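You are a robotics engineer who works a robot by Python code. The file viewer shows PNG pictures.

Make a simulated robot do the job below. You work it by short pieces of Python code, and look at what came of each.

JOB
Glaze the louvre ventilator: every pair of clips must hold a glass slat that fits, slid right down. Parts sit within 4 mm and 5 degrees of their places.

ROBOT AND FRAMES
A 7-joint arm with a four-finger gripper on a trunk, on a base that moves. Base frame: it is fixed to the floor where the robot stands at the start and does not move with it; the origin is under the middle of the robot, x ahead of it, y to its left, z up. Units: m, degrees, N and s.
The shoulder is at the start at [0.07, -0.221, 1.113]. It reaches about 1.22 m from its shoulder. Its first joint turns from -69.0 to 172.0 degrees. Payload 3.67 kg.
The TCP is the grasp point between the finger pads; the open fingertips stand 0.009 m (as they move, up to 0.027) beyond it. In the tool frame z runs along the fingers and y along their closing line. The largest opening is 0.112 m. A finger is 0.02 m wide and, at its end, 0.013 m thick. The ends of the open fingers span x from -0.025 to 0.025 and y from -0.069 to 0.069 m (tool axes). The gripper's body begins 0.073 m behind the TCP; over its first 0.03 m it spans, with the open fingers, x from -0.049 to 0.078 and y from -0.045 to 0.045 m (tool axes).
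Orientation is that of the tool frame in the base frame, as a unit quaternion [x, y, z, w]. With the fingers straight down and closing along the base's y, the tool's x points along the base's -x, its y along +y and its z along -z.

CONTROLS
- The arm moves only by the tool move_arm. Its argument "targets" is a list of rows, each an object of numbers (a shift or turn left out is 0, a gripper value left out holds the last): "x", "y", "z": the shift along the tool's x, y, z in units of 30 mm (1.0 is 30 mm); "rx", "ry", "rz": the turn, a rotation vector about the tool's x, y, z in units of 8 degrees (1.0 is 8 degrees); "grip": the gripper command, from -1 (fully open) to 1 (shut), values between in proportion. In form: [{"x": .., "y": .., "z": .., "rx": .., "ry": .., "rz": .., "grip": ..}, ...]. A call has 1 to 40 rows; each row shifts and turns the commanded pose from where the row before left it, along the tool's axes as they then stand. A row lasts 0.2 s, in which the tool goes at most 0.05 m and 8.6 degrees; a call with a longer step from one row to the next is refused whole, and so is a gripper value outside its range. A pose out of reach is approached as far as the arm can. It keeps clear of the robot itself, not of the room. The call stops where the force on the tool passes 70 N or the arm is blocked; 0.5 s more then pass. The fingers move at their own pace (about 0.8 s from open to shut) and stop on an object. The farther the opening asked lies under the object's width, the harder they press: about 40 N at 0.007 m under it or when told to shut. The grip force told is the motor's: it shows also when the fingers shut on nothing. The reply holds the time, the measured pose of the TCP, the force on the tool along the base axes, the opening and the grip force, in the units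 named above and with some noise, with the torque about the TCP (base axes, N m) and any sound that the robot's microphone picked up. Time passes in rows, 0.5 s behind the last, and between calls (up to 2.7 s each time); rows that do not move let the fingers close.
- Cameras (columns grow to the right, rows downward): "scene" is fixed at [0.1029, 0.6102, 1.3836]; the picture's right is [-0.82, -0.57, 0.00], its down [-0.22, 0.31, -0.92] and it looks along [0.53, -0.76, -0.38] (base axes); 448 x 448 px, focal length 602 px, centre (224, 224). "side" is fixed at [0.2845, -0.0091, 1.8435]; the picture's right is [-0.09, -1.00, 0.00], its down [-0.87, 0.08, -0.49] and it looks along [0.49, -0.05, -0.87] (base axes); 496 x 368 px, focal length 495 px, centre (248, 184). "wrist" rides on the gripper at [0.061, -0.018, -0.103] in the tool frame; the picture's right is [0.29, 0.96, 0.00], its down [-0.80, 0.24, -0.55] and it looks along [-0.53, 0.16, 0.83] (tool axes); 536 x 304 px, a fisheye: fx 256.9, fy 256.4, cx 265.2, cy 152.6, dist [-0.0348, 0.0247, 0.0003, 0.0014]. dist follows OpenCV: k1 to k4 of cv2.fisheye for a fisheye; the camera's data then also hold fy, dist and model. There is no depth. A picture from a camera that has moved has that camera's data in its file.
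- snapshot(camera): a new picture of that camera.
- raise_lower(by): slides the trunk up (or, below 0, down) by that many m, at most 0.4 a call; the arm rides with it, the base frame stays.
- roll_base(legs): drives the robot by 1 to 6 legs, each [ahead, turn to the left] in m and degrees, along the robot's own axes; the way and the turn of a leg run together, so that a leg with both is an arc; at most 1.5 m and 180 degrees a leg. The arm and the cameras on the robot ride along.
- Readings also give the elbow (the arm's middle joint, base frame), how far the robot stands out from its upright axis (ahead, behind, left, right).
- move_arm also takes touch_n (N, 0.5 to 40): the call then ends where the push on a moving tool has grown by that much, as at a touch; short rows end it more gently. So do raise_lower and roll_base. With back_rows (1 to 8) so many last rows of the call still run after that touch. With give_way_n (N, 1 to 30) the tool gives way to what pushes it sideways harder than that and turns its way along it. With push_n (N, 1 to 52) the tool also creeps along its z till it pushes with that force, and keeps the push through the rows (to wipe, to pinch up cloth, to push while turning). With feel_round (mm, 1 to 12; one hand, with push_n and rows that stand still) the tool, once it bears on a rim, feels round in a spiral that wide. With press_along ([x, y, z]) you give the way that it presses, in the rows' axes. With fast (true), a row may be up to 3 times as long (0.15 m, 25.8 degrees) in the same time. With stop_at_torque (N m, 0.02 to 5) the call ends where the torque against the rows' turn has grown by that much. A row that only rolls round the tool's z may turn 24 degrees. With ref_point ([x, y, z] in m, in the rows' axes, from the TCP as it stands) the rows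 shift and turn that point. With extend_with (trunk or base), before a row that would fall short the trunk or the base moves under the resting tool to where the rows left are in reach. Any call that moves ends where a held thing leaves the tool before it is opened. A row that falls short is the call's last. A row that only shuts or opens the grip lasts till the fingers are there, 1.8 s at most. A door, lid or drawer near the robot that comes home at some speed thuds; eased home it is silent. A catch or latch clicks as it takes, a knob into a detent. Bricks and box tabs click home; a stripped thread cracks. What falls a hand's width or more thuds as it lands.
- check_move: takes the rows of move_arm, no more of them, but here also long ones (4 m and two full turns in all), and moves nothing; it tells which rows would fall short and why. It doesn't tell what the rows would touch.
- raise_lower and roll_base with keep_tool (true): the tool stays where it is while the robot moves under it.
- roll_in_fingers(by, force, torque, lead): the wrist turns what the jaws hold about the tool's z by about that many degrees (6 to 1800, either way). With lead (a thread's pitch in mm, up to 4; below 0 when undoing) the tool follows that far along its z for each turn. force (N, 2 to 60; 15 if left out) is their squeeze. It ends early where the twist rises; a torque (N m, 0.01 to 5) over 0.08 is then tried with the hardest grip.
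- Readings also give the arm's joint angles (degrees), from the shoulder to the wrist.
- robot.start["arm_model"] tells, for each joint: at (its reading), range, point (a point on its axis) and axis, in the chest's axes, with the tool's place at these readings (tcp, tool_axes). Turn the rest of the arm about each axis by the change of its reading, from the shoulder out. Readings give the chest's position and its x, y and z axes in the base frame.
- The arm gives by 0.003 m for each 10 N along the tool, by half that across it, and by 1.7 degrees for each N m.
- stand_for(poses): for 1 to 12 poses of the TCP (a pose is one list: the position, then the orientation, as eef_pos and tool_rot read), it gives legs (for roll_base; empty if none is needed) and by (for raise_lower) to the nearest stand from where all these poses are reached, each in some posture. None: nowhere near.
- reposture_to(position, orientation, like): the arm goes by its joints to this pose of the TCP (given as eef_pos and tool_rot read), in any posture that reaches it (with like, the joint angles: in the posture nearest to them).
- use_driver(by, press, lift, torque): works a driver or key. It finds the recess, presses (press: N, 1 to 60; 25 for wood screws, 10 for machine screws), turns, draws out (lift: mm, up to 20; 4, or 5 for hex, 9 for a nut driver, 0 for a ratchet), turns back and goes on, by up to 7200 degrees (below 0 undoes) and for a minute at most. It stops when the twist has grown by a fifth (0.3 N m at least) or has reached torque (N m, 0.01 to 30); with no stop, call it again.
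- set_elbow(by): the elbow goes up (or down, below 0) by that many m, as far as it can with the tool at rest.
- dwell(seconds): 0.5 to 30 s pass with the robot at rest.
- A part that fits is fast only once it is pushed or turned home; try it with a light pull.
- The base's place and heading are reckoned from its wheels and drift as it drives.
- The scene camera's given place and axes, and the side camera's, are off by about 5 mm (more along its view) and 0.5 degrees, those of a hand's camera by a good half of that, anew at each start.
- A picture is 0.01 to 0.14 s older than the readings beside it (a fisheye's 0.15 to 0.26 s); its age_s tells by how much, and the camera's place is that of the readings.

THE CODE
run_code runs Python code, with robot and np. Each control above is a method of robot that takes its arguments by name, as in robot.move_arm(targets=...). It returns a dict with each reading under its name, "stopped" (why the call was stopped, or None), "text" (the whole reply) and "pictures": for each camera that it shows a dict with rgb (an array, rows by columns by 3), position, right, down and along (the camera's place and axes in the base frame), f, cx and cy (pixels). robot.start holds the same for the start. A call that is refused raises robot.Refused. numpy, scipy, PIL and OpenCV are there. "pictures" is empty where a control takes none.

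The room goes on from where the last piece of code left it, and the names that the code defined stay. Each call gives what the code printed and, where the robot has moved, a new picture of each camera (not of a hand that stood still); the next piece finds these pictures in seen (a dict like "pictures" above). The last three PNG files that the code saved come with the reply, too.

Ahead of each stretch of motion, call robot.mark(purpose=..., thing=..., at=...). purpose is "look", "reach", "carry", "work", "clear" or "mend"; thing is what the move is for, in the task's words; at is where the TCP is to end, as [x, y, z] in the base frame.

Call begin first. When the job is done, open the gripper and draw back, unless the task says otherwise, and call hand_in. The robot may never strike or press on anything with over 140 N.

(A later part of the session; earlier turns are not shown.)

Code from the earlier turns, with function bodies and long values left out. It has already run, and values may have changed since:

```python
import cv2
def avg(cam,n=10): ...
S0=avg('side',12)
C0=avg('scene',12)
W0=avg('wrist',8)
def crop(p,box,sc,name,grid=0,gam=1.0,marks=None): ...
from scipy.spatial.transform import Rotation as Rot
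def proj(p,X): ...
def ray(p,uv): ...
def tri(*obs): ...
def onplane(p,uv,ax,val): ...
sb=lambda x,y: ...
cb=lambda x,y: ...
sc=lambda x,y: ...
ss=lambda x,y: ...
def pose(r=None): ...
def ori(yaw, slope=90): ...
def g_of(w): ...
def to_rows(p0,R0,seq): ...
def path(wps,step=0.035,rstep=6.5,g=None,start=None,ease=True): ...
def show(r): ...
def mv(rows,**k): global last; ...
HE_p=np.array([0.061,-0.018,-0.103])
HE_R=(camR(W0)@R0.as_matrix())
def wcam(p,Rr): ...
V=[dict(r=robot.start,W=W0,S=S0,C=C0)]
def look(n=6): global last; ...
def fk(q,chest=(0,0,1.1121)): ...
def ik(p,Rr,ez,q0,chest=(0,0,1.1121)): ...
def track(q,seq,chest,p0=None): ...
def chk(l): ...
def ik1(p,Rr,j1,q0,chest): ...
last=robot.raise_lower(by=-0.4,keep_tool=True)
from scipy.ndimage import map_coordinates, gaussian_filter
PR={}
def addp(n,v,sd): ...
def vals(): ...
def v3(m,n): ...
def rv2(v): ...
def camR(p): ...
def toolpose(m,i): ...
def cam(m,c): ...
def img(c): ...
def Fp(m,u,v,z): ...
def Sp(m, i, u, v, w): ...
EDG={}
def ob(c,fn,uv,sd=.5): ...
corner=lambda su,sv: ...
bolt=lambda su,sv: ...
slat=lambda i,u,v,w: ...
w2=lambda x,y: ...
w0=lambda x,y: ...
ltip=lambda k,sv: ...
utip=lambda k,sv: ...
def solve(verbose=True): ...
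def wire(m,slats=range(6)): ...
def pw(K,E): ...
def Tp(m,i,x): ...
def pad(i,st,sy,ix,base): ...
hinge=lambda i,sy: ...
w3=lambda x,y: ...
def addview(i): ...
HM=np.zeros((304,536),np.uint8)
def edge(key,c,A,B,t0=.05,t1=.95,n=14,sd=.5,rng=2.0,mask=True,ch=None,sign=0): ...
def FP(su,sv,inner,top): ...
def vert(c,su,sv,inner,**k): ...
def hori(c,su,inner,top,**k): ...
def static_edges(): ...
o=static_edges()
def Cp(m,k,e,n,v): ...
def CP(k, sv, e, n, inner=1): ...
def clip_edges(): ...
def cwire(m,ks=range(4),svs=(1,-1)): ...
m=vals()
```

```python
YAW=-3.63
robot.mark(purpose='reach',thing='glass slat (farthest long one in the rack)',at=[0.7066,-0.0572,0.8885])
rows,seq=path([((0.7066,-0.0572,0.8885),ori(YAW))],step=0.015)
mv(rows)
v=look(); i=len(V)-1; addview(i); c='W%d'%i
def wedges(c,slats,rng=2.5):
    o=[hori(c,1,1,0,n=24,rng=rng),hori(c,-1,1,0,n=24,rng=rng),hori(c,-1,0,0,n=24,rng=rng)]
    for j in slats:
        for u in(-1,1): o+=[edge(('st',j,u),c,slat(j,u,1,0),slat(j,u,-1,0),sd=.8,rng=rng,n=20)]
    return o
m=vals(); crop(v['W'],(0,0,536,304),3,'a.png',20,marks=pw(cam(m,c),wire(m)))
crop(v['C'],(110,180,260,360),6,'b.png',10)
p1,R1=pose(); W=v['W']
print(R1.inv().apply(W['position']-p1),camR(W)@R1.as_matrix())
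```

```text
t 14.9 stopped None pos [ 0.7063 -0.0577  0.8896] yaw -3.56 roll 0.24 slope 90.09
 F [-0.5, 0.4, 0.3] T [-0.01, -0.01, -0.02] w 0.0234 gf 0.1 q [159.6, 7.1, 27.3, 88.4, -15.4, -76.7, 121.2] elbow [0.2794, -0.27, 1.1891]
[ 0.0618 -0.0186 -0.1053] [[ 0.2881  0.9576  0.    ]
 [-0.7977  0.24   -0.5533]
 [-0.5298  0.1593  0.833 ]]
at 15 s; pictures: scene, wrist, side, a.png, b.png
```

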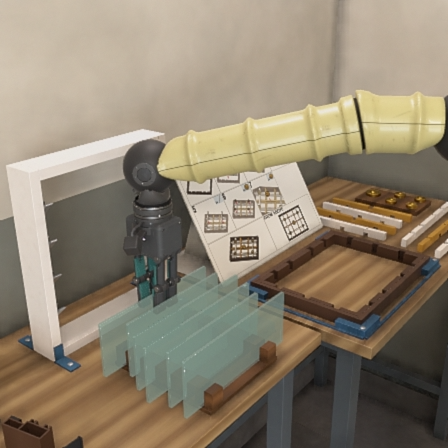

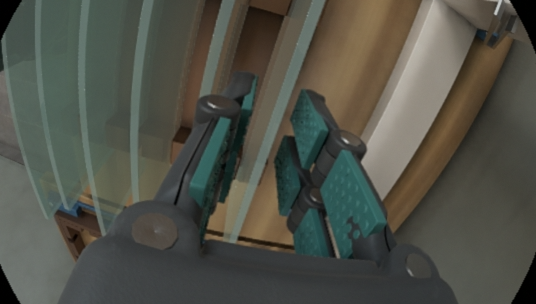

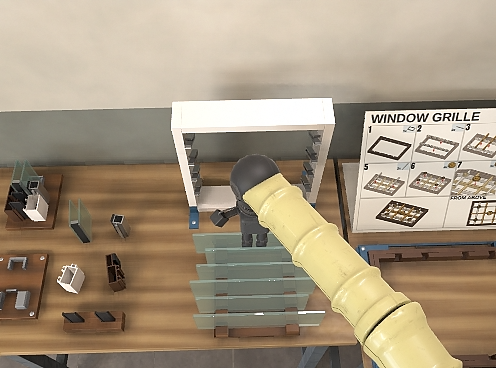

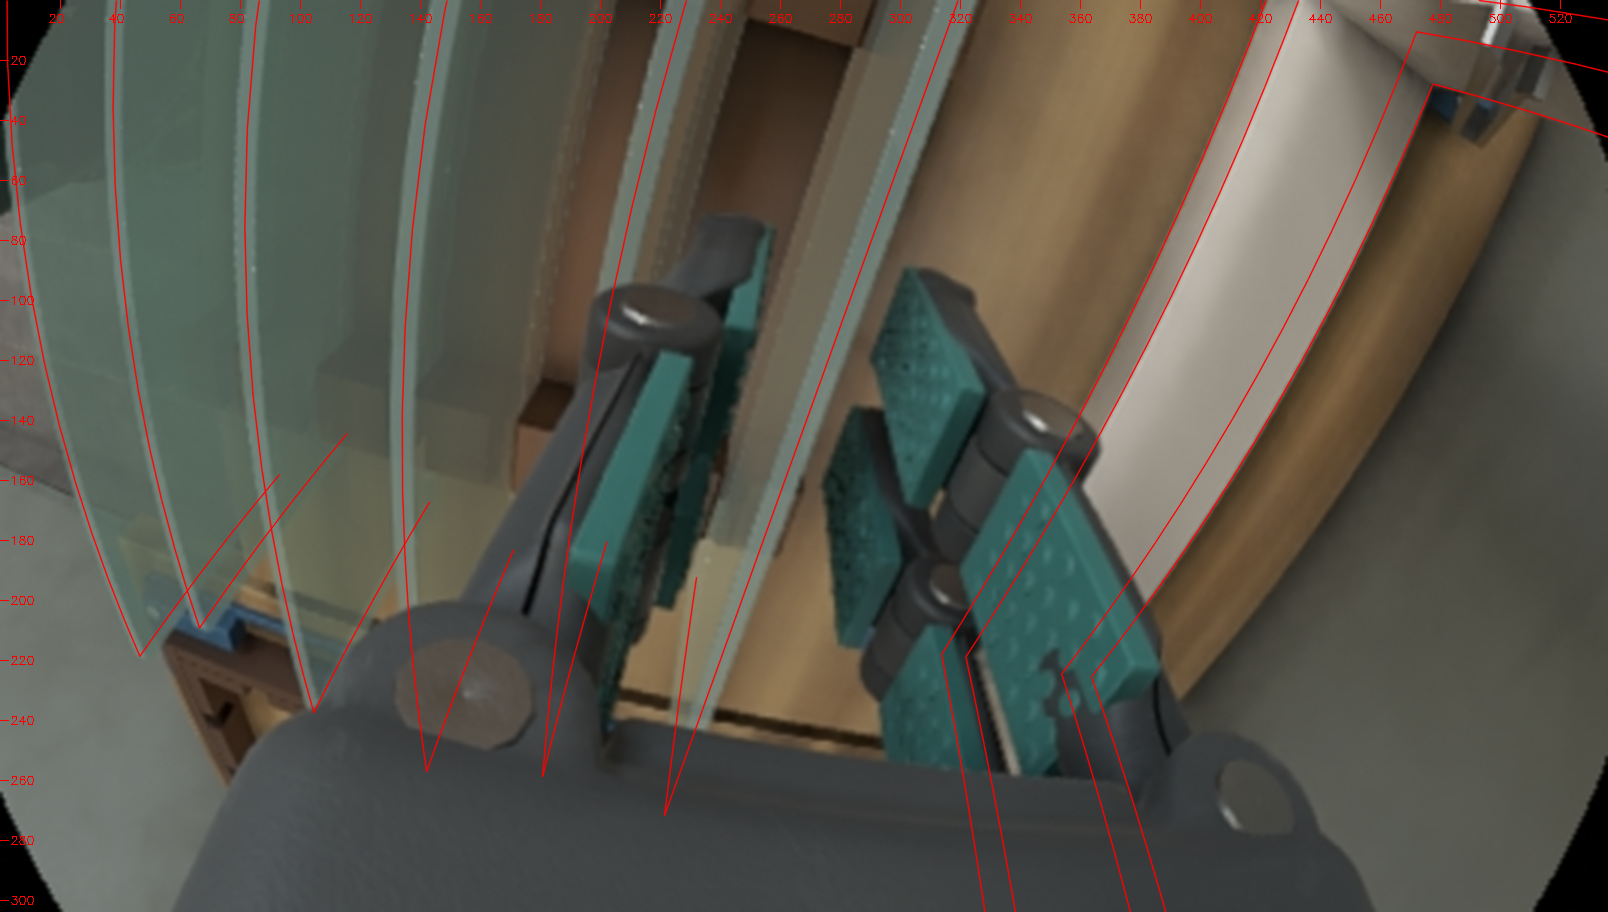

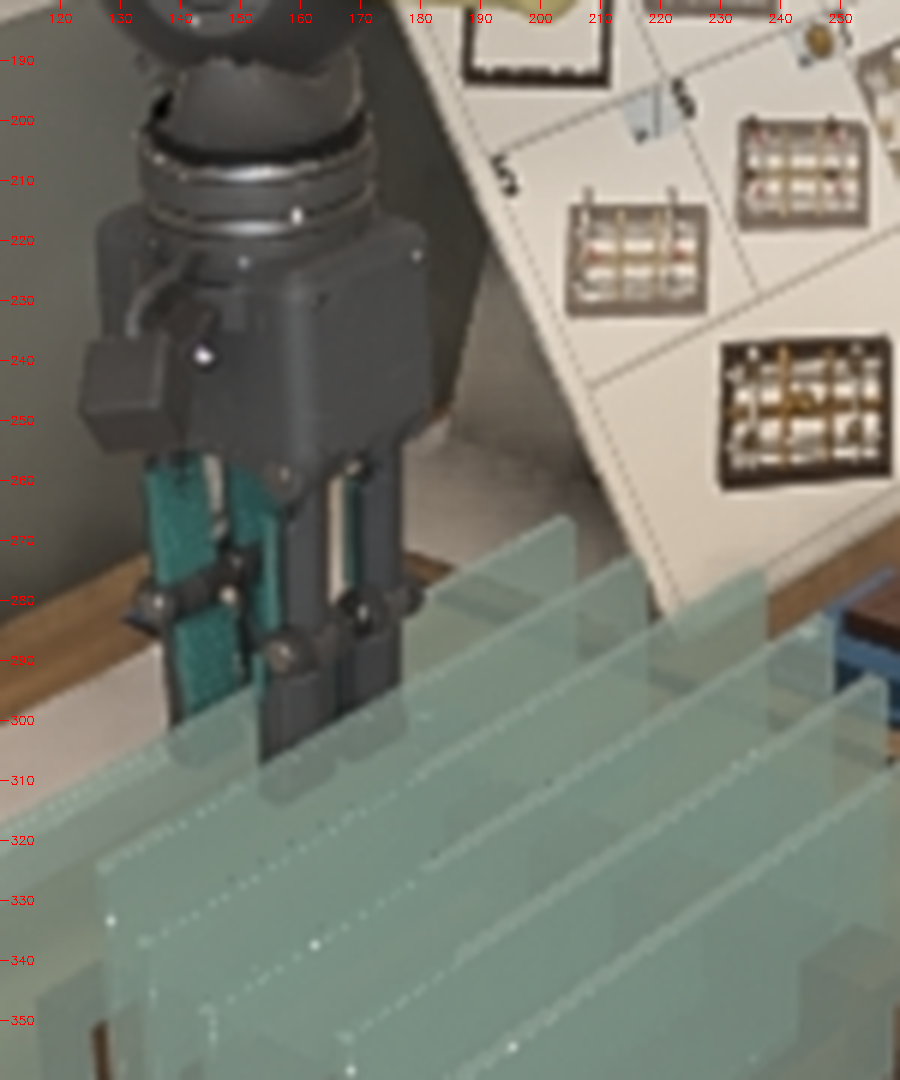

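```python
c='W4'
o=wedges(c,range(5))+[vert(c,1,1,1,t0=.005,t1=.03,n=3)]
ob(c,slat(5,0,-1,0),(141/3,655/3),1); ob(c,slat(4,0,-1,0),(200/3,628/3),1)
solve(0); o=wedges(c,range(5))+[edge(('sill',1),cc,FP(-1,1,1,0),FP(1,1,1,0),t0=.6,t1=.9,n=4,sd=1) for cc in('W3','W4')]; solve(2); print(o)
def ypr(M): return np.degrees([np.arctan2(-M[0,0],M[1,0]),np.arcsin(M[2,0]),np.arctan2(-M[2,2],M[2,1])]).round(2)
def campose(W):
    M=camR(W).T@HE_R; return W['position']-M@HE_p,M
def rep(ids):
    m=vals()
    for i in ids:
        p,M=toolpose(m,i); pr,Mr=V[i]['pM']; pc,Mc=campose(V[i]['W']); pf,Rf,_=fk(V[i]['r']['joint angles'],np.array(V[i]['r']['chest position']))
        print(i,'fit',p*1e3,ypr(M),'\n   read',((pr-p)*1e3).round(1),ypr(Mr)-ypr(M),'cam',((pc-p)*1e3).round(1),ypr(Mc)-ypr(M),'fk',((pf-p)*1e3).round(1),ypr(Rf.as_matrix())-ypr(M))
rep([0,2,3,4])
m=vals(); p,M=toolpose(m,4)
for sv in(1,0,-1): print([(M.T@(Sp(m,0,0,sv,w)-p)*1e3).round(1) for w in (0,1)])
```

```text
C0 pts rms 0.50 edges rms 0.32; S0 pts rms 0.23 edges rms 0.17; W0 pts rms 0.68 edges rms 0.23; W2 pts rms 0.43 edges rms 0.19; W3 pts rms 0.78 edges rms 0.16; W4 pts rms 0.22 edges rms 0.13; 
fx 843.6±0.9, fy -67.6±0.8, fyaw -63.2±2.0, z0 778.5±1.4, zt 1118.3±0.9, a 147.8±0.4, s 17.6±0.2, d 30.2±0.1, s2 17.1±0.2, s3 17.0±0.3, ryaw -63.3±2.0, sz 886.1±1.0, sh 98.9±0.6, st 4.9±0.1, L 255.6±0.7, Ls 222.9±0.7, bu 60.1±0.5, bz 4.6±0.7, tu -36.7±0.4, tz 876.0±1.2, cp 61.9±0.2, cw 12.1±0.2, uu -14.9±0.7, uz 874.9±1.3, x0 706.5±0.6, y0 -56.8±0.8, x1 671.8±0.6, y1 -64.6±0.8, x2 638.0±0.6, y2 -61.5±0.8, x3 604.8±0.6, y3 -47.5±0.7, x4 571.1±0.6, y4 -41.2±0.7, x5 536.4±0.7, y5 -51.8±0.7, Sp0 0.3±2.0, Sr0 3.1±1.3, Sp1 -0.9±1.8, Sr1 -5.0±1.4, Sp2 -0.3±2.7, Sr2 1.1±2.0, Sf 1.2±2.6, Cp0 -7.3±2.1, Cr0 3.7±1.0, Cp1 11.0±2.2,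 Cr1 -5.2±1.3, Cp2 4.7±1.5, Cr2 -2.5±1.9, Cf -3.8±2.4, Hp0 0.0±0.3, Hr0 -0.6±1.2, Hp1 -1.7±0.2, Hr1 1.2±1.5, Hp2 1.1±0.7, Hr2 0.0±1.5, Wf -1.7±1.5, V0p0 -0.1±0.8, V0r0 -2.7±1.8, V0p1 -1.2±0.8, V0r1 0.6±1.9, V0p2 -0.3±0.7, V0r2 -1.6±1.8, V2p0 0.6±0.6, V2r0 -4.3±1.7, V2p1 -0.0±0.6, V2r1 -1.1±1.7, V2p2 -0.9±0.6, V2r2 -0.3±1.8, V3p0 -0.2±0.6, V3r0 -2.1±1.8, V3p1 0.5±0.6, V3r1 2.3±1.5, V3p2 1.1±0.6, V3r2 0.6±1.7, gxo 24.4±0.1, gxi 5.2±0.1, gzo 9.0±0.5, gzn 26.4±0.5, gl 45.2±0.3, gwo 56.7±0.3, gwn 13.0±0.1, hx 25.5±0.3, hy 27.7±0.2, hz -77.2±0.6, ct 2.9±0.3, cz 848.9±1.2, al 785.6±4.3, g 3.1±0.3, e1 48.3±1.2, el -38.5±1.6, eu -23.6±1.7, V4p0 0.0±0.6, V4r0 -1.3±1.9, V4p1 0.4±0.6, V4r1 1.4±1.5, V4p2 -0.0±0.6, V4r2 -0.6±1.7
["W4 ('h', 1, 1, 0) n20 -0.01/0.04", "W4 ('h', -1, 1, 0) n14 -0.00/0.06", "W4 ('h', -1, 0, 0) n12 0.01/0.07", "W4 ('st', 0, -1) n13 -0.05/0.25", "W4 ('st', 0, 1) n12 -0.02/0.10", "W4 ('st', 1, -1) n4 -0.03/0.10", "W4 ('st', 1, 1) n3 -0.01/0.12", "W4 ('st', 2, -1) n10 -0.11/0.12", "W4 ('st', 2, 1) n9 0.16/0.12", "W4 ('st', 3, -1) n13 -0.00/0.08", "W4 ('st', 3, 1) n12 0.00/0.12", "W4 ('st', 4, -1) n14 0.01/0.08", "W4 ('st', 4, 1) n14 -0.07/0.12", "W3 ('sill', 1) n4 -0.11/0.08", "W4 ('sill', 1) n4 0.07/0.17"]
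0 fit [ 467.1551  265.6574 1266.4228] [89.91 -0.08 90.04] 
   read [0.1 1.2 0.3] [ 0.09 -0.03 -0.15] cam [1.9 0.7 0.5] [ 0.09 -0.03 -0.15] fk [ 0.1  0.9 -0.8] [ 0.06  0.04 -0.07]
2 fit [ 600.4231   43.0603 1119.6654] [-3.18 -0.26 90.41] 
   read [-0.6  0.   0.9] [0.02 0.25 0.08] cam [-1.2  0.7  0.4] [ 0.    0.   -0.05] fk [-1.6  0.8  1.1] [ 0.01  0.07 -0.24]
3 fit [703.9639 -53.1912 944.9609] [-3.61 -0.28 89.79] 
   read [ 0.2 -0.5 -1.1] [-0.04  0.13 -0.12] cam [ 0.7 -0.2  0.2] [-0.01  0.02  0.03] fk [ 0.3  0.6 -0.8] [ 0.06  0.03 -0.02]
4 fit [706.3416 -57.3399 889.574 ] [-3.6   0.16 90.17] 
   read [-0.  -0.4  0. ] [ 0.04  0.08 -0.08] cam [-0.7  0.3  2.4] [ 0.   -0.01 -0.08] fk [0.1 0.7 0.7] [-0.02  0.05 -0.02]
[array([128.3,   0.2,   3.8]), array([128. ,   0.4, 102.7])]
[array([0.5, 0.1, 3.5]), array([  0.2,   0.4, 102.3])]
[array([-127.3,    0. ,    3.1]), array([-127.6,    0.3,  102. ])]
at 15 s; pictures: none, as the robot has not moved
```

```python
def setprior(i):
    v=V[i]; pr,_=pose(v['r']); pc,Mc=campose(v['W']); pf,Rf,_=fk(v['r']['joint angles'],np.array(v['r']['chest position']))
    v['pM']=(.5*pr+.15*pc+.35*(pf-np.array([0,.0007,0])),Mc)
def addview(i):
    setprior(i)
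    for k in range(3): PR['V%dp%d'%(i,k)]=[0,0,.0006]; PR['V%dr%d'%(i,k)]=[0,0,.001]
for i in (0,2,3,4): addview(i)
solve(1); rep([0,2,3,4])
m=vals(); p,M=toolpose(m,4); print([(M.T@(Sp(m,0,0,0,w)-p)*1e3).round(1) for w in (0,1)])
mv([dict(grip=1.0),dict(),dict()])
v=look(); i=len(V)-1; addview(i); c='W%d'%i
m=vals(); crop(v['W'],(0,0,536,304),3,'a.png',20,marks=pw(cam(m,c),wire(m)))
```

```text
C0 pts rms 0.50 edges rms 0.32; S0 pts rms 0.24 edges rms 0.17; W0 pts rms 0.67 edges rms 0.23; W2 pts rms 0.43 edges rms 0.20; W3 pts rms 0.79 edges rms 0.16; W4 pts rms 0.18 edges rms 0.13; 
fx 843.5±0.6, fy -67.4±0.6, fyaw -63.7±1.6, z0 779.0±1.2, zt 1118.9±0.8, a 147.9±0.3, s 17.6±0.2, d 30.3±0.1, s2 17.1±0.2, s3 17.0±0.3, ryaw -63.8±1.6, sz 886.5±0.8, sh 98.9±0.6, st 4.9±0.1, L 255.7±0.6, Ls 223.0±0.6, bu 60.2±0.5, bz 4.6±0.7, tu -36.7±0.4, tz 876.5±1.0, cp 61.9±0.2, cw 12.2±0.2, uu -14.9±0.7, uz 875.4±1.2, x0 706.3±0.4, y0 -56.6±0.6, x1 671.6±0.4, y1 -64.4±0.6, x2 637.9±0.4, y2 -61.2±0.6, x3 604.7±0.4, y3 -47.2±0.6, x4 570.9±0.4, y4 -40.9±0.6, x5 536.1±0.5, y5 -51.4±0.6, Sp0 0.1±2.0, Sr0 3.1±1.3, Sp1 -0.5±1.7, Sr1 -5.1±1.4, Sp2 0.3±2.5, Sr2 0.7±1.7, Sf 1.0±2.6, Cp0 -7.5±1.9, Cr0 3.5±0.9, Cp1 11.6±1.9, Cr1 -5.7±1.1, Cp2 4.7±1.2, Cr2 -2.9±1.5, Cf -4.0±2.4, Hp0 0.1±0.3, Hr0 0.1±0.9, Hp1 -1.6±0.2, Hr1 1.6±0.9, Hp2 0.9±0.7, Hr2 0.7±1.3, Wf -2.8±1.3, gxo 24.4±0.1, gxi 5.2±0.1, gzo 9.0±0.5, gzn 26.5±0.5, gl 45.3±0.3, gwo 56.8±0.3, gwn 13.1±0.1, hx 25.4±0.3, hy 27.7±0.2, hz -77.3±0.6, ct 2.9±0.3, cz 849.4±1.0, al 785.8±4.3, g 3.1±0.3, e1 48.2±1.2, el -38.4±1.5, eu -23.6±1.7
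0 fit [ 467.3129  265.7357 1266.5996] [89.96 -0.11 89.93] 
   read [ 0.2  0.7 -0.2] [ 0.04  0.   -0.04] cam [1.7 0.7 0.4] [ 0.04  0.   -0.04] fk [-0.   0.8 -0.9] [0.01 0.07 0.04]
2 fit [ 600.1019   43.2123 1119.8329] [-3.18 -0.29 90.35] 
   read [-0.7  0.   0.7] [0.   0.03 0.01] cam [-0.9  0.5  0.2] [0.   0.03 0.01] fk [-1.2  0.7  0.9] [ 0.01  0.1  -0.18]
3 fit [703.9614 -53.1159 945.1069] [-3.61 -0.28 89.79] 
   read [ 0.3 -0.4 -0.9] [-0.01  0.02  0.03] cam [ 0.7 -0.3  0. ] [-0.01  0.02  0.03] fk [ 0.3  0.5 -0.9] [ 0.06  0.03 -0.02]
4 fit [706.2401 -57.3192 889.7244] [-3.59  0.14 90.13] 
   read [ 0.  -0.2  0.5] [-0.01  0.01 -0.04] cam [-0.6  0.3  2.3] [-0.01  0.01 -0.04] fk [0.2 0.7 0.6] [-0.03  0.07  0.02]
[array([0.7, 0. , 3.3]), array([  0.5,   0.3, 102.2])]
t 15.8 stopped None pos [ 0.706  -0.0562  0.889 ] yaw -3.65 roll 0.32 slope 90.17
 F [-0.7, 1.1, 0.8] T [0.03, 0.0, -0.04] w 0.0051 gf 38.7 q [159.6, 7.1, 27.3, 88.4, -15.3, -76.7, 121.3] elbow [0.2794, -0.27, 1.1891]
at 16 s; pictures: scene, wrist, side, a.png
```

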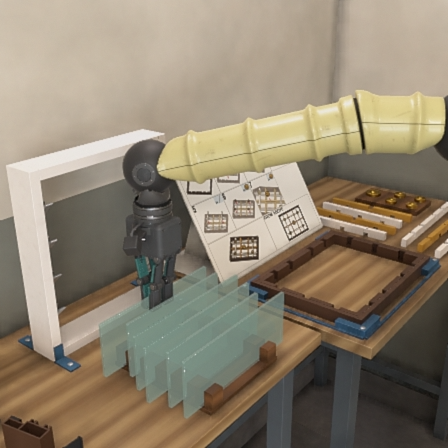

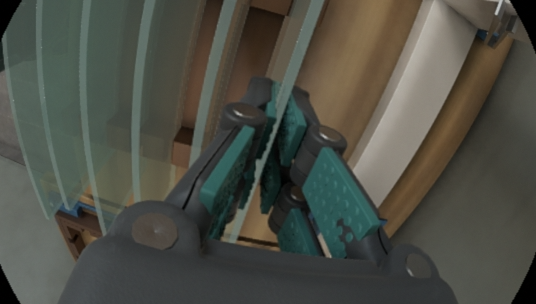

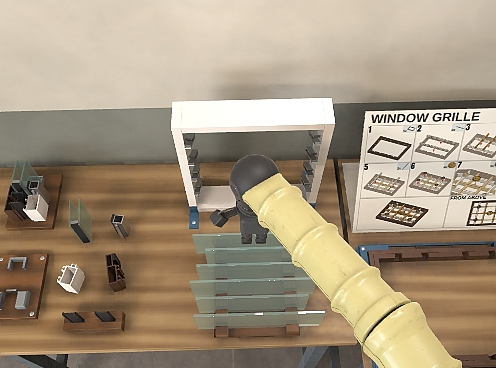

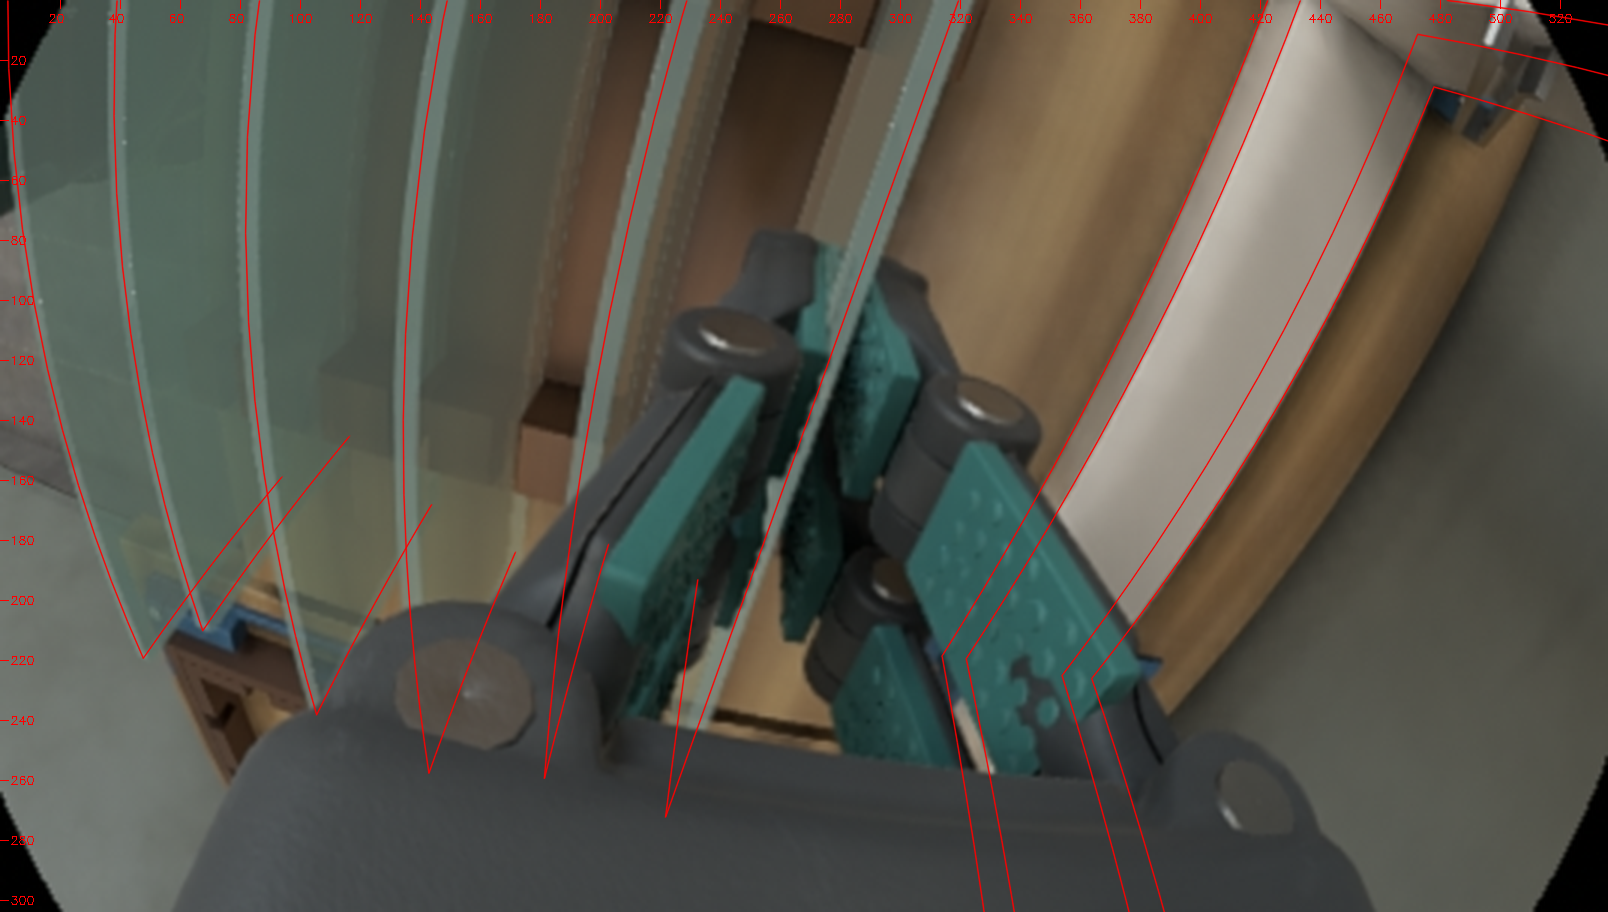

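```python
def best(i=None):
    i=len(V)-1 if i is None else i
    p,M=toolpose(vals(),i); return p,Rot.from_matrix(M)
def inhand(j,i):
    m=vals(); p,Rr=best(i)
    return Rr.inv().apply(Sp(m,j,0,0,1)-p), Rr.inv()*ori(np.degrees(m['ryaw']))
GH=inhand(0,4); print(GH[0],GH[1].as_rotvec(degrees=True))
def clip_pose(k,e,n=0,v=0):
    m=vals(); Rr=ori(np.degrees(m['fyaw']),45)*GH[1].inv()
    return Cp(m,k,e,n,v)-Rr.apply(GH[0]),Rr
p0,R0=best(4); tgt=clip_pose(0,-0.060,0.0005); print(tgt[0])
rows,seq=path([(p0+[0,0,.025],R0),(p0+[0,0,.048],R0),tgt],step=0.016,rstep=5,start=(p0,R0))
for p,Rr,_ in seq: print(p,p+Rr.apply(GH[0]))
ck=robot.check_move(targets=rows)['text']; print(ck)
if 'every row' in ck:
    robot.mark(purpose='carry',thing='glass slat to the lowest pair of clips',at=clip_pose(0,0.048)[0].tolist())
    mv(rows+[{},{}])
    v=look(); i=len(V)-1; addview(i); c='W%d'%i
    m=vals(); crop(v['W'],(0,0,536,304),3,'a.png',20,marks=pw(cam(m,c),wire(m,[])))
    crop(v['S'],(160,110,350,250),6,'b.png',10)
    crop(v['C'],(30,200,230,360),6,'c.png',10)
```

```text
[0.0005 0.0003 0.1022] [-0.1273 -0.1447  0.0636]
[ 0.7293 -0.0609  0.9644]
[ 0.7062 -0.0573  0.8948] [ 0.7063 -0.0566  0.7927]
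[ 0.7062 -0.0573  0.9057] [ 0.7063 -0.0566  0.8036]
[ 0.7062 -0.0573  0.9209] [ 0.7063 -0.0566  0.8187]
[ 0.7062 -0.0573  0.9362] [ 0.7063 -0.0566  0.834 ]
[ 0.7064 -0.0573  0.9419] [ 0.713 -0.057  0.84 ]
[ 0.7071 -0.0574  0.9466] [ 0.7217 -0.0576  0.8455]
[ 0.7083 -0.0576  0.9508] [ 0.7308 -0.0583  0.8511]
[ 0.7099 -0.0579  0.9544] [ 0.7403 -0.0591  0.8568]
[ 0.7121 -0.0582  0.9574] [ 0.75   -0.0599  0.8626]
[ 0.7146 -0.0586  0.9599] [ 0.76   -0.0608  0.8684]
[ 0.7176 -0.0591  0.9618] [ 0.77   -0.0617  0.8742]
[ 0.721  -0.0596  0.9632] [ 0.7802 -0.0626  0.88  ]
[ 0.7248 -0.0602  0.9641] [ 0.7904 -0.0636  0.8858]
[ 0.7278 -0.0606  0.9644] [ 0.798  -0.0644  0.8902]
[ 0.7293 -0.0609  0.9644] [ 0.8015 -0.0647  0.8922]
every row is in reach
t 19.5 stopped None pos [ 0.7286 -0.0594  0.9635] yaw -3.36 roll 0.15 slope 45.26
 F [0.1, -0.3, -2.4] T [0.01, 0.13, -0.04] w 0.0051 gf 38.8 q [169.5, 14.5, 34.5, 104.6, -58.3, -46.1, 152.0] elbow [0.1917, -0.3307, 1.2081]
at 19 s; pictures: scene, wrist, side, a.png, b.png, c.png
```

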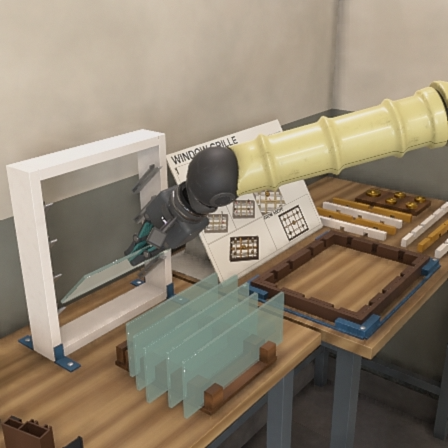

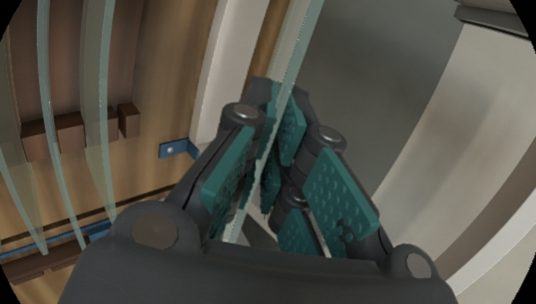

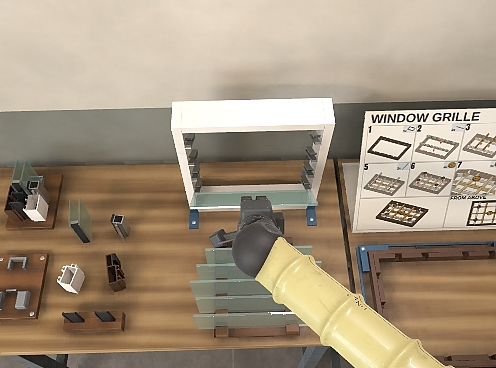

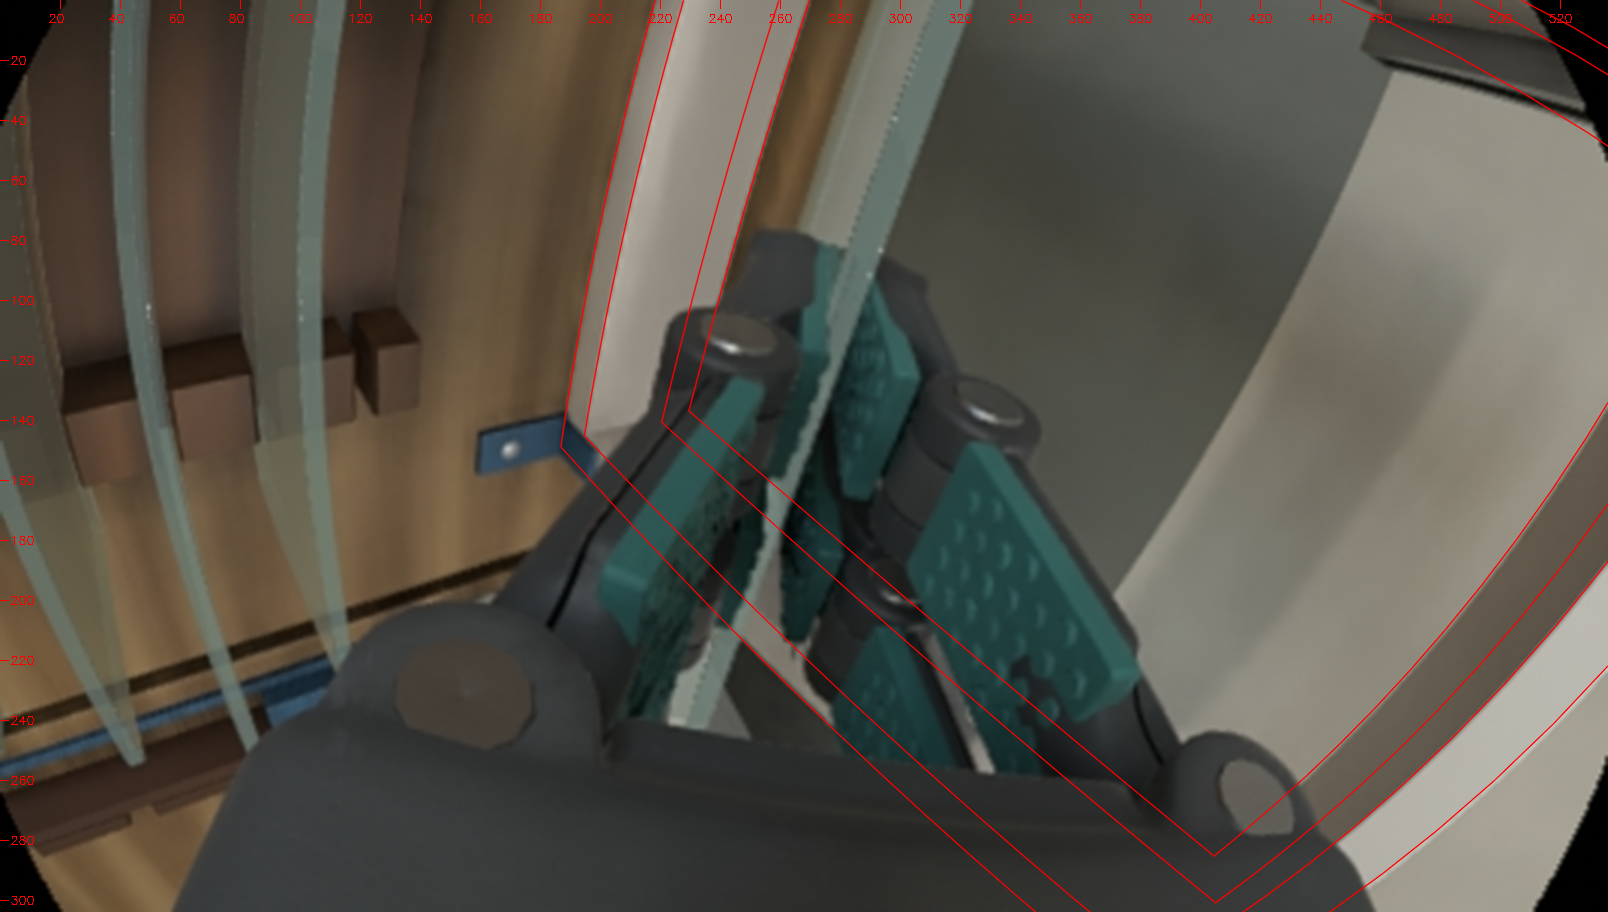

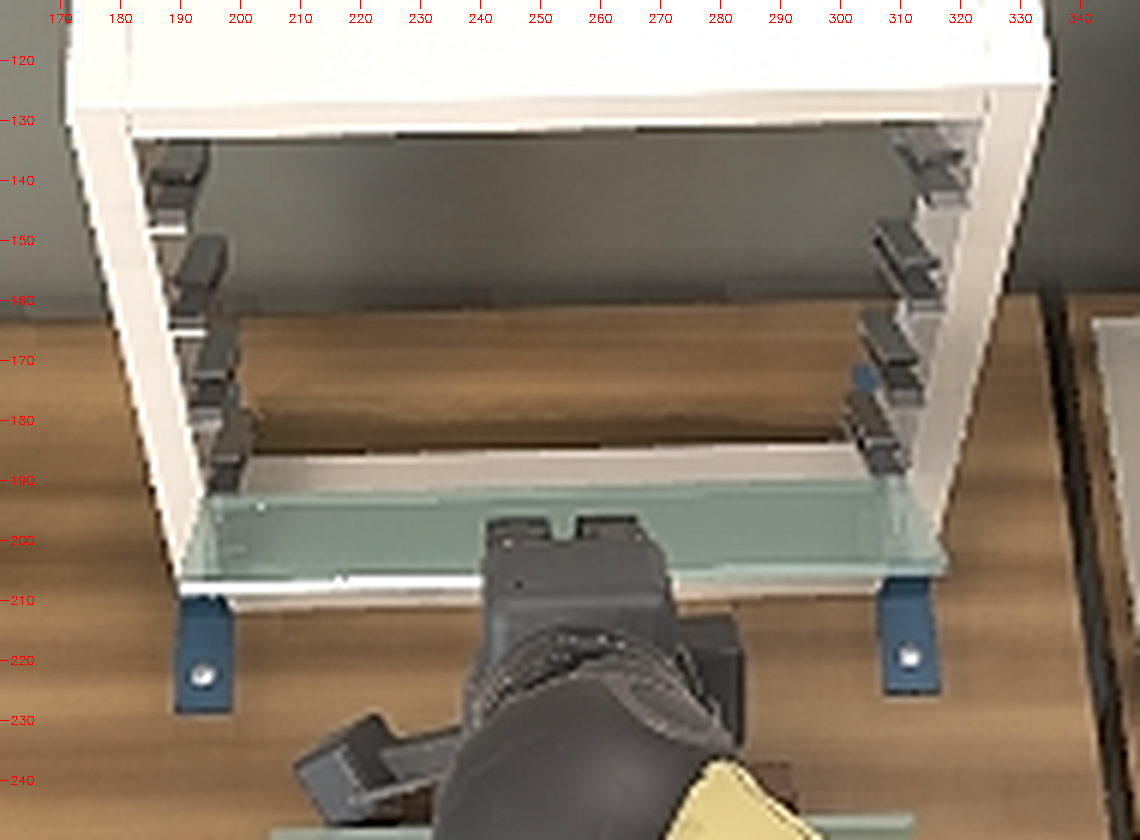

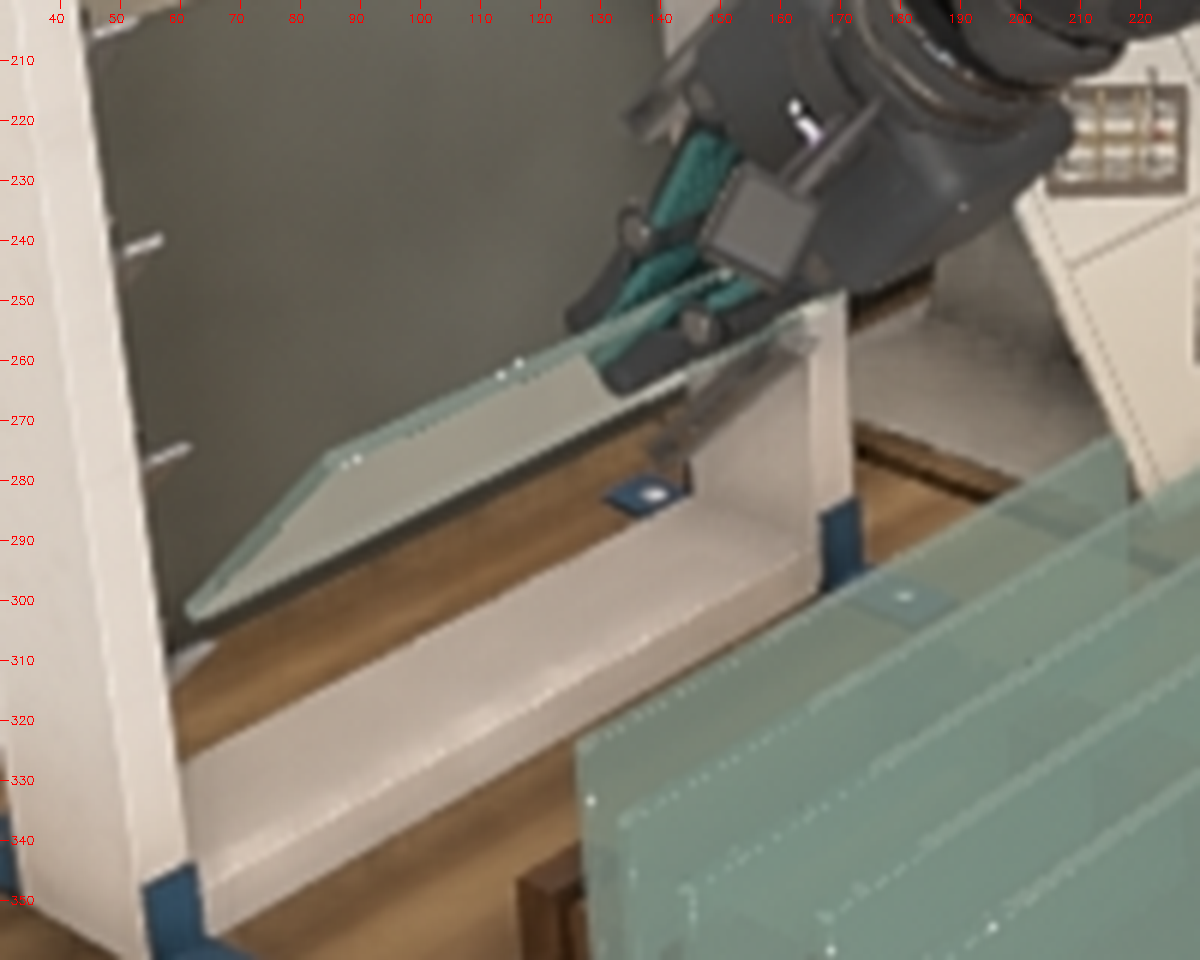

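```python
def addheld(j,i):
    for k in range(3): addp('G%dp%d'%(j,k),0,.0005); addp('G%dr%d'%(j,k),0,.004)
    GHS[j]=(GH[0].copy(),GH[1].as_matrix())
GHS={}
def Hp(m,j,i,u,v,w):
    p,M=toolpose(m,i); g,G=GHS[j]
    return p+M@(g+v3(m,'G%dp'%j)+rv2(v3(m,'G%dr'%j))@G@np.array([v*m['L']/2,u*m['st']/2,(w-1)*m['sh']]))
held=lambda j,i,u,v,w:(lambda m:Hp(m,j,i,u,v,w))
def hwire(m,j,i):
    E=[]
    for u in(-1,1):
        c=[Hp(m,j,i,u,v,w) for v,w in((-1,0),(1,0),(1,1),(-1,1))]; E+=[(c[k],c[(k+1)%4]) for k in range(4)]
    return E
def inclip(m,k,X):
    o=Cp(m,k,0,0,0); return np.array([(X-o)@(Cp(m,k,*d)-o) for d in np.eye(3)])
def hrep(j,i,k):
    m=vals()
    for w in(1,0): print('lead' if w else 'trail','e,n,v:',[ (inclip(m,k,Hp(m,j,i,0,v,w))*1e3).round(1) for v in(1,0,-1)])
def hedges(j,i,rng=2):
    S,C,W='S%d'%i,'C%d'%i,'W%d'%i; H=lambda u,v,w:held(j,i,u,v,w)
    o=[edge('hl',S,H(1,1,0),H(1,1,1),.2,.8,5,ch=(-1,1,0),sd=.6),edge('hr',S,H(1,-1,0),H(1,-1,1),.3,.8,5,ch=(-1,1,0),sd=.6),edge('hb',S,H(1,1,1),H(1,-1,1),.1,.9,12,sd=.6,rng=1.5)]
    o+=[edge('hl',C,H(1,1,0),H(1,1,1),.15,.85,6,rng=1.2),edge('ht',C,H(1,1,0),H(1,-1,0),.04,.28,6,rng=1.2),edge('hb',C,H(-1,1,1),H(-1,-1,1),.05,.6,10,rng=1.5)]
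    o+=[edge('ht',W,H(1,1,0),H(1,-1,0),.27,.38,6),edge('hb',W,H(-1,1,1),H(-1,-1,1),.27,.45,6)]
    return o
addheld(0,6); hrep(0,6,0)
c='W6'; ob(c,bolt(-1,-1),(510/3,449/3),.5); ob('C0',bolt(-1,-1),(30+904/6,200+596/6),.5)
def fedges(c): return [hori(c,1,1,1,n=24),hori(c,-1,1,1,n=24),hori(c,-1,0,1,n=24)]
for it in range(2):
    o=wedges(c,(1,2,3))+fedges(c)+hedges(0,6); solve(it)
print(o); rep([6]); hrep(0,6,0)
m=vals()
crop(V[6]['S'],(180,170,330,220),10,'b.png',10,marks=pw(cam(m,'S6'),hwire(m,0,6)))
crop(V[6]['C'],(50,230,190,320),10,'c.png',10,marks=pw(cam(m,'C6'),hwire(m,0,6)+cwire(m,[0])))
```

```text
lead e,n,v: [array([-59.7,   0.3, 129.2]), array([-59.8,   0.1,   1.3]), array([ -59.8,   -0. , -126.5])]
trail e,n,v: [array([-158.6,    0.2,  129.2]), array([-158.7,    0. ,    1.3]), array([-158.7,   -0.1, -126.5])]
C0 pts rms 0.50 edges rms 0.31; C6 pts rms 0.00 edges rms 0.21; S0 pts rms 0.25 edges rms 0.17; S6 pts rms 0.00 edges rms 0.37; W0 pts rms 0.68 edges rms 0.23; W2 pts rms 0.45 edges rms 0.21; W3 pts rms 0.82 edges rms 0.17; W4 pts rms 0.16 edges rms 0.13; W6 pts rms 0.28 edges rms 0.44; 
fx 842.6±0.5, fy -67.2±0.5, fyaw -65.3±1.4, z0 779.9±0.9, zt 1119.3±0.6, a 147.5±0.3, s 17.7±0.2, d 30.1±0.1, s2 17.3±0.1, s3 16.9±0.2, ryaw -64.3±1.4, sz 887.0±0.6, sh 98.7±0.6, st 4.9±0.1, L 255.4±0.5, Ls 222.6±0.6, bu 60.1±0.4, bz 4.3±0.6, tu -36.5±0.4, tz 877.2±0.8, cp 61.8±0.2, cw 12.1±0.2, uu -14.8±0.7, uz 876.2±1.0, x0 706.2±0.4, y0 -56.4±0.5, x1 671.6±0.4, y1 -64.2±0.5, x2 637.7±0.3, y2 -61.1±0.5, x3 604.5±0.4, y3 -47.0±0.5, x4 570.7±0.4, y4 -40.6±0.5, x5 536.0±0.5, y5 -51.2±0.5, Sp0 1.1±1.9, Sr0 3.4±1.3, Sp1 -0.4±1.7, Sr1 -4.1±1.3, Sp2 -0.2±2.5, Sr2 0.1±1.6, Sf 1.6±2.6, Cp0 -7.3±1.8, Cr0 3.6±0.9, Cp1 11.9±1.9, Cr1 -5.7±1.0, Cp2 5.1±1.1, Cr2 -3.6±1.3, Cf -2.9±2.3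, Hp0 0.3±0.3, Hr0 1.5±0.8, Hp1 -1.5±0.2, Hr1 2.0±0.9, Hp2 0.3±0.5, Hr2 1.7±1.2, Wf -1.1±1.1, gxo 24.5±0.1, gxi 5.2±0.1, gzo 8.8±0.4, gzn 26.3±0.5, gl 45.4±0.3, gwo 56.9±0.2, gwn 13.1±0.1, hx 25.5±0.3, hy 27.7±0.2, hz -77.8±0.5, ct 2.9±0.3, cz 850.2±0.7, al 787.7±4.2, g 3.1±0.3, e1 48.1±1.2, el -38.3±1.5, eu -23.5±1.7, G0p0 -0.1±0.4, G0r0 -1.7±2.0, G0p1 0.0±0.2, G0r1 -0.0±3.7, G0p2 0.2±0.5, G0r2 0.2±2.5
["W6 ('h', 1, 1, 0) n8 0.03/0.07", "W6 ('h', -1, 1, 0) n10 0.08/0.06", "W6 ('h', -1, 0, 0) n10 -0.07/0.06", "W6 ('st', 1, -1) n13 -0.10/0.16", "W6 ('st', 1, 1) n13 -0.17/0.19", "W6 ('st', 2, -1) n14 -0.02/0.13", "W6 ('st', 2, 1) n14 -0.87/0.87", "W6 ('st', 3, -1) n6 0.07/0.06", "W6 ('st', 3, 1) n6 0.43/0.09", "W6 ('h', 1, 1, 1) n14 -0.13/0.06", "W6 ('h', -1, 1, 1) n8 0.40/0.06", "W6 ('h', -1, 0, 1) n6 -0.35/0.04", 'S6 hl n5 -0.34/0.51', 'S6 hr n5 0.33/0.03', 'S6 hb n10 -0.01/0.17', 'C6 hl n6 0.18/0.07', 'C6 ht n6 -0.27/0.16', 'C6 hb n10 0.10/0.06', 'W6 ht n6 0.11/0.09', 'W6 hb n6 -0.05/0.08']
6 fit [729.2251 -59.8939 963.8085] [-3.55  0.11 45.14] 
   read [0.1 0.4 0.1] [-0.01 -0.02 -0.04] cam [ 0.9  0.1 -0.6] [-0.01 -0.02 -0.04] fk [0.7 1.1 1. ] [0.2  0.14 0.01]
lead e,n,v: [array([-58.4,  -0. , 128.4]), array([-58.3,  -0.1,   0.7]), array([ -58.1,   -0.1, -127. ])]
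trail e,n,v: [array([-157.2,   -0.4,  128.3]), array([-157. ,   -0.4,    0.6]), array([-156.9,   -0.5, -127.1])]
at 19 s; pictures: b.png, c.png
```

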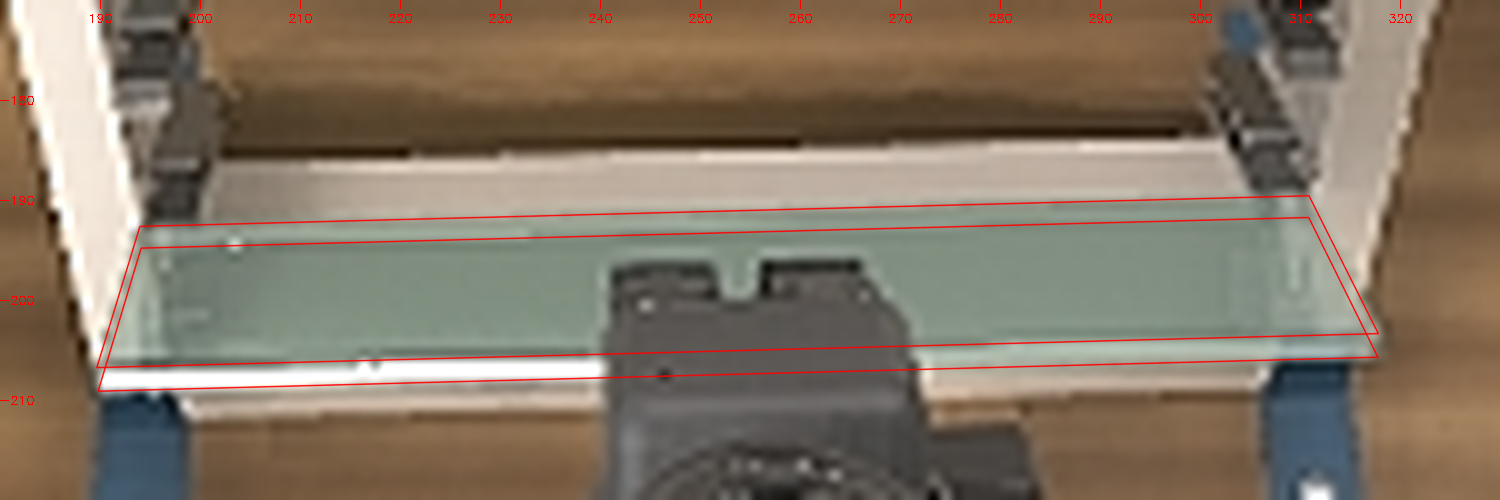

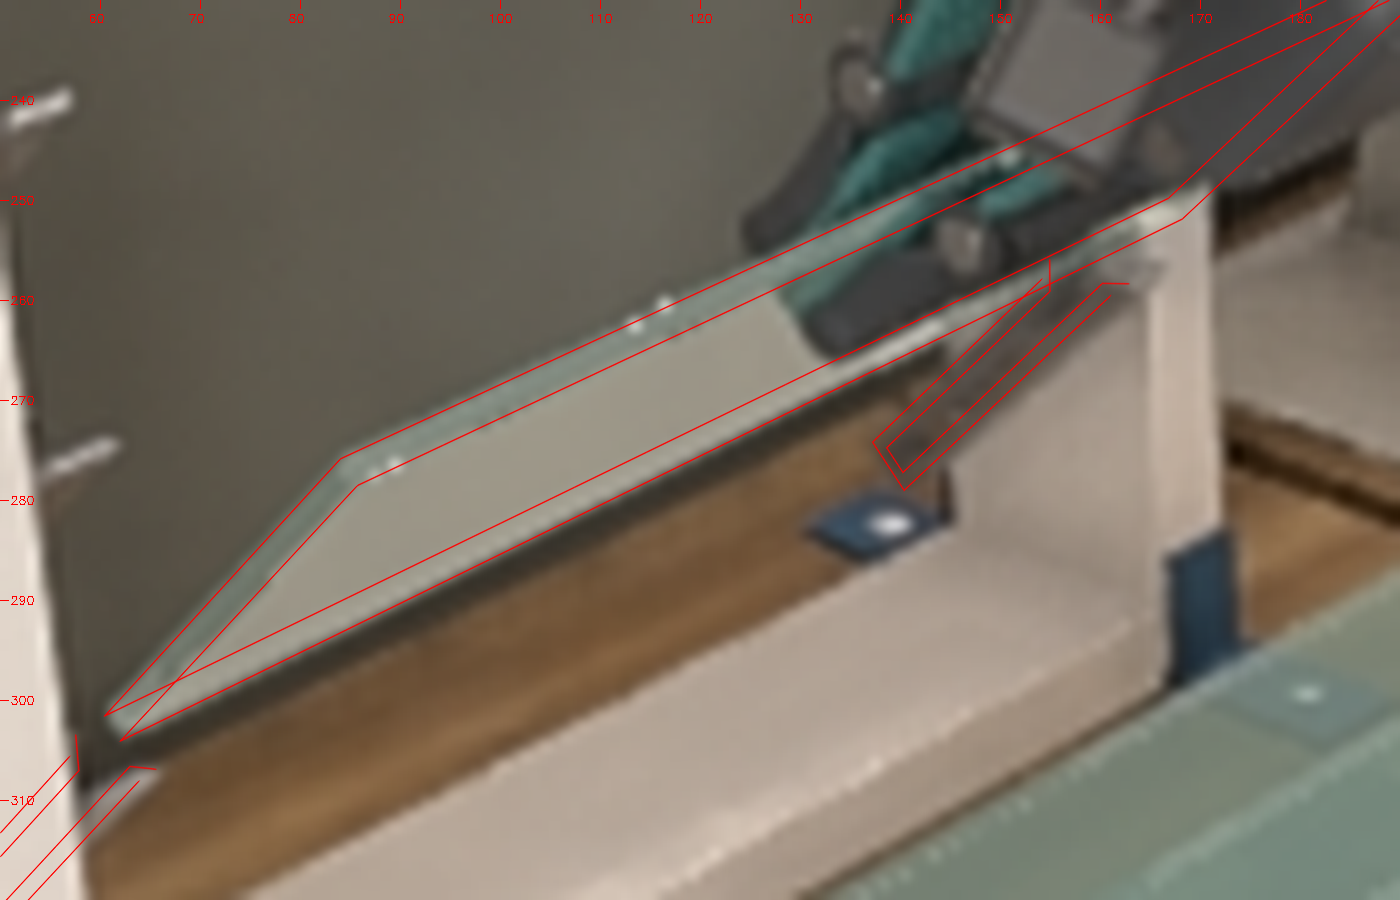

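```python
def slide_rows(j,i,k,e_end,step=.005,n=0.0,v=0.0):
    m=vals(); p0,R0=best(i); X=Hp(m,j,i,0,0,1); e0,n0,v0=inclip(m,k,X)
    N=int(np.ceil((e_end-e0)/step)); seq=[]
    for q in range(1,N+1):
        f=min(1,q/2); seq.append((p0+Cp(m,k,e0+(e_end-e0)*q/N,n0+(n-n0)*f,v0+(v-v0)*f)-X,R0,None))
    return to_rows(p0,R0,seq)
def quick(j,k):
    m=vals(); pr,Rr=pose(); pf,Rf,_=fk(last['joint angles'],np.array(last['chest position']))
    p=.6*pr+.4*(pf-[0,.0007,0]); X=p+Rf.apply(GHS[j][0]+v3(m,'G%dp'%j))
    r=inclip(m,k,X); print('  lead e,n,v',(r*1e3).round(1),'F tool',Rr.inv().apply(last['ft_force']).round(1),'T tool',Rr.inv().apply(last['ft_torque']).round(2)); return r
robot.mark(purpose='carry',thing='glass slat down the lowest pair of clips',at=clip_pose(0,0.048)[0].tolist())
mv(slide_rows(0,6,0,0.047),touch_n=6); quick(0,0); print(last['text'])
v=look(); i=len(V)-1; addview(i); hrep(0,i,0); m=vals()
crop(v['S'],(180,160,330,220),10,'b.png',10,marks=pw(cam(m,'S6'),hwire(m,0,i)))
crop(v['C'],(40,230,190,330),10,'c.png',10)
```

```text
t 24.4 stopped None pos [ 0.8041 -0.0658  0.8903] yaw -3.39 roll 0.09 slope 44.82
 F [-0.2, -0.3, -2.8] T [0.02, 0.12, 0.02] w 0.0051 gf 38.8 q [161.7, 11.2, 30.3, 102.2, -64.3, -38.6, 156.0] elbow [0.2614, -0.3054, 1.1912]
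  lead e,n,v [47.   1.8 -0.4] F tool [-0.3 -2.1  1.8] T tool [ 0.12  0.02 -0.  ]
time: 24.4
eef_pos: [0.8041, -0.0658, 0.8903]
tool_rot: [0.672, 0.633, 0.264, 0.279]
ft_force: [-0.2, -0.3, -2.8]
ft_torque: [0.02, 0.12, 0.02]
grip_width: 0.0051
grasp_force: 38.8
joint angles: [161.7, 11.2, 30.3, 102.2, -64.3, -38.6, 156.0]
elbow: [0.2614, -0.3054, 1.1912]
joints allow a turn about the tool's z of: [60.0, -330.0]
trunk travel left (down, up): [-0.161, 0.679]
robot x, y, heading: [0.0005, 0.0008, 0.1]
stands out: [0.834, 0.28, 0.3, 0.387]
chest position: [0.0007, -0.0002, 0.7136]
chest axes: [[1.0, 0.0, -0.0003], [0.0, 1.0, 0.0002], [0.0003, -0.0002, 1.0]]
lead e,n,v: [array([ 47.1,   1.8, 127.4]), array([47.2,  1.9, -0.3]), array([  47.3,    1.9, -128. ])]
trail e,n,v: [array([-51.6,   0.7, 127.3]), array([-51.6,   0.8,  -0.4]), array([ -51.5,    0.8, -128.1])]
at 24 s; pictures: scene, wrist, side, b.png, c.png
```

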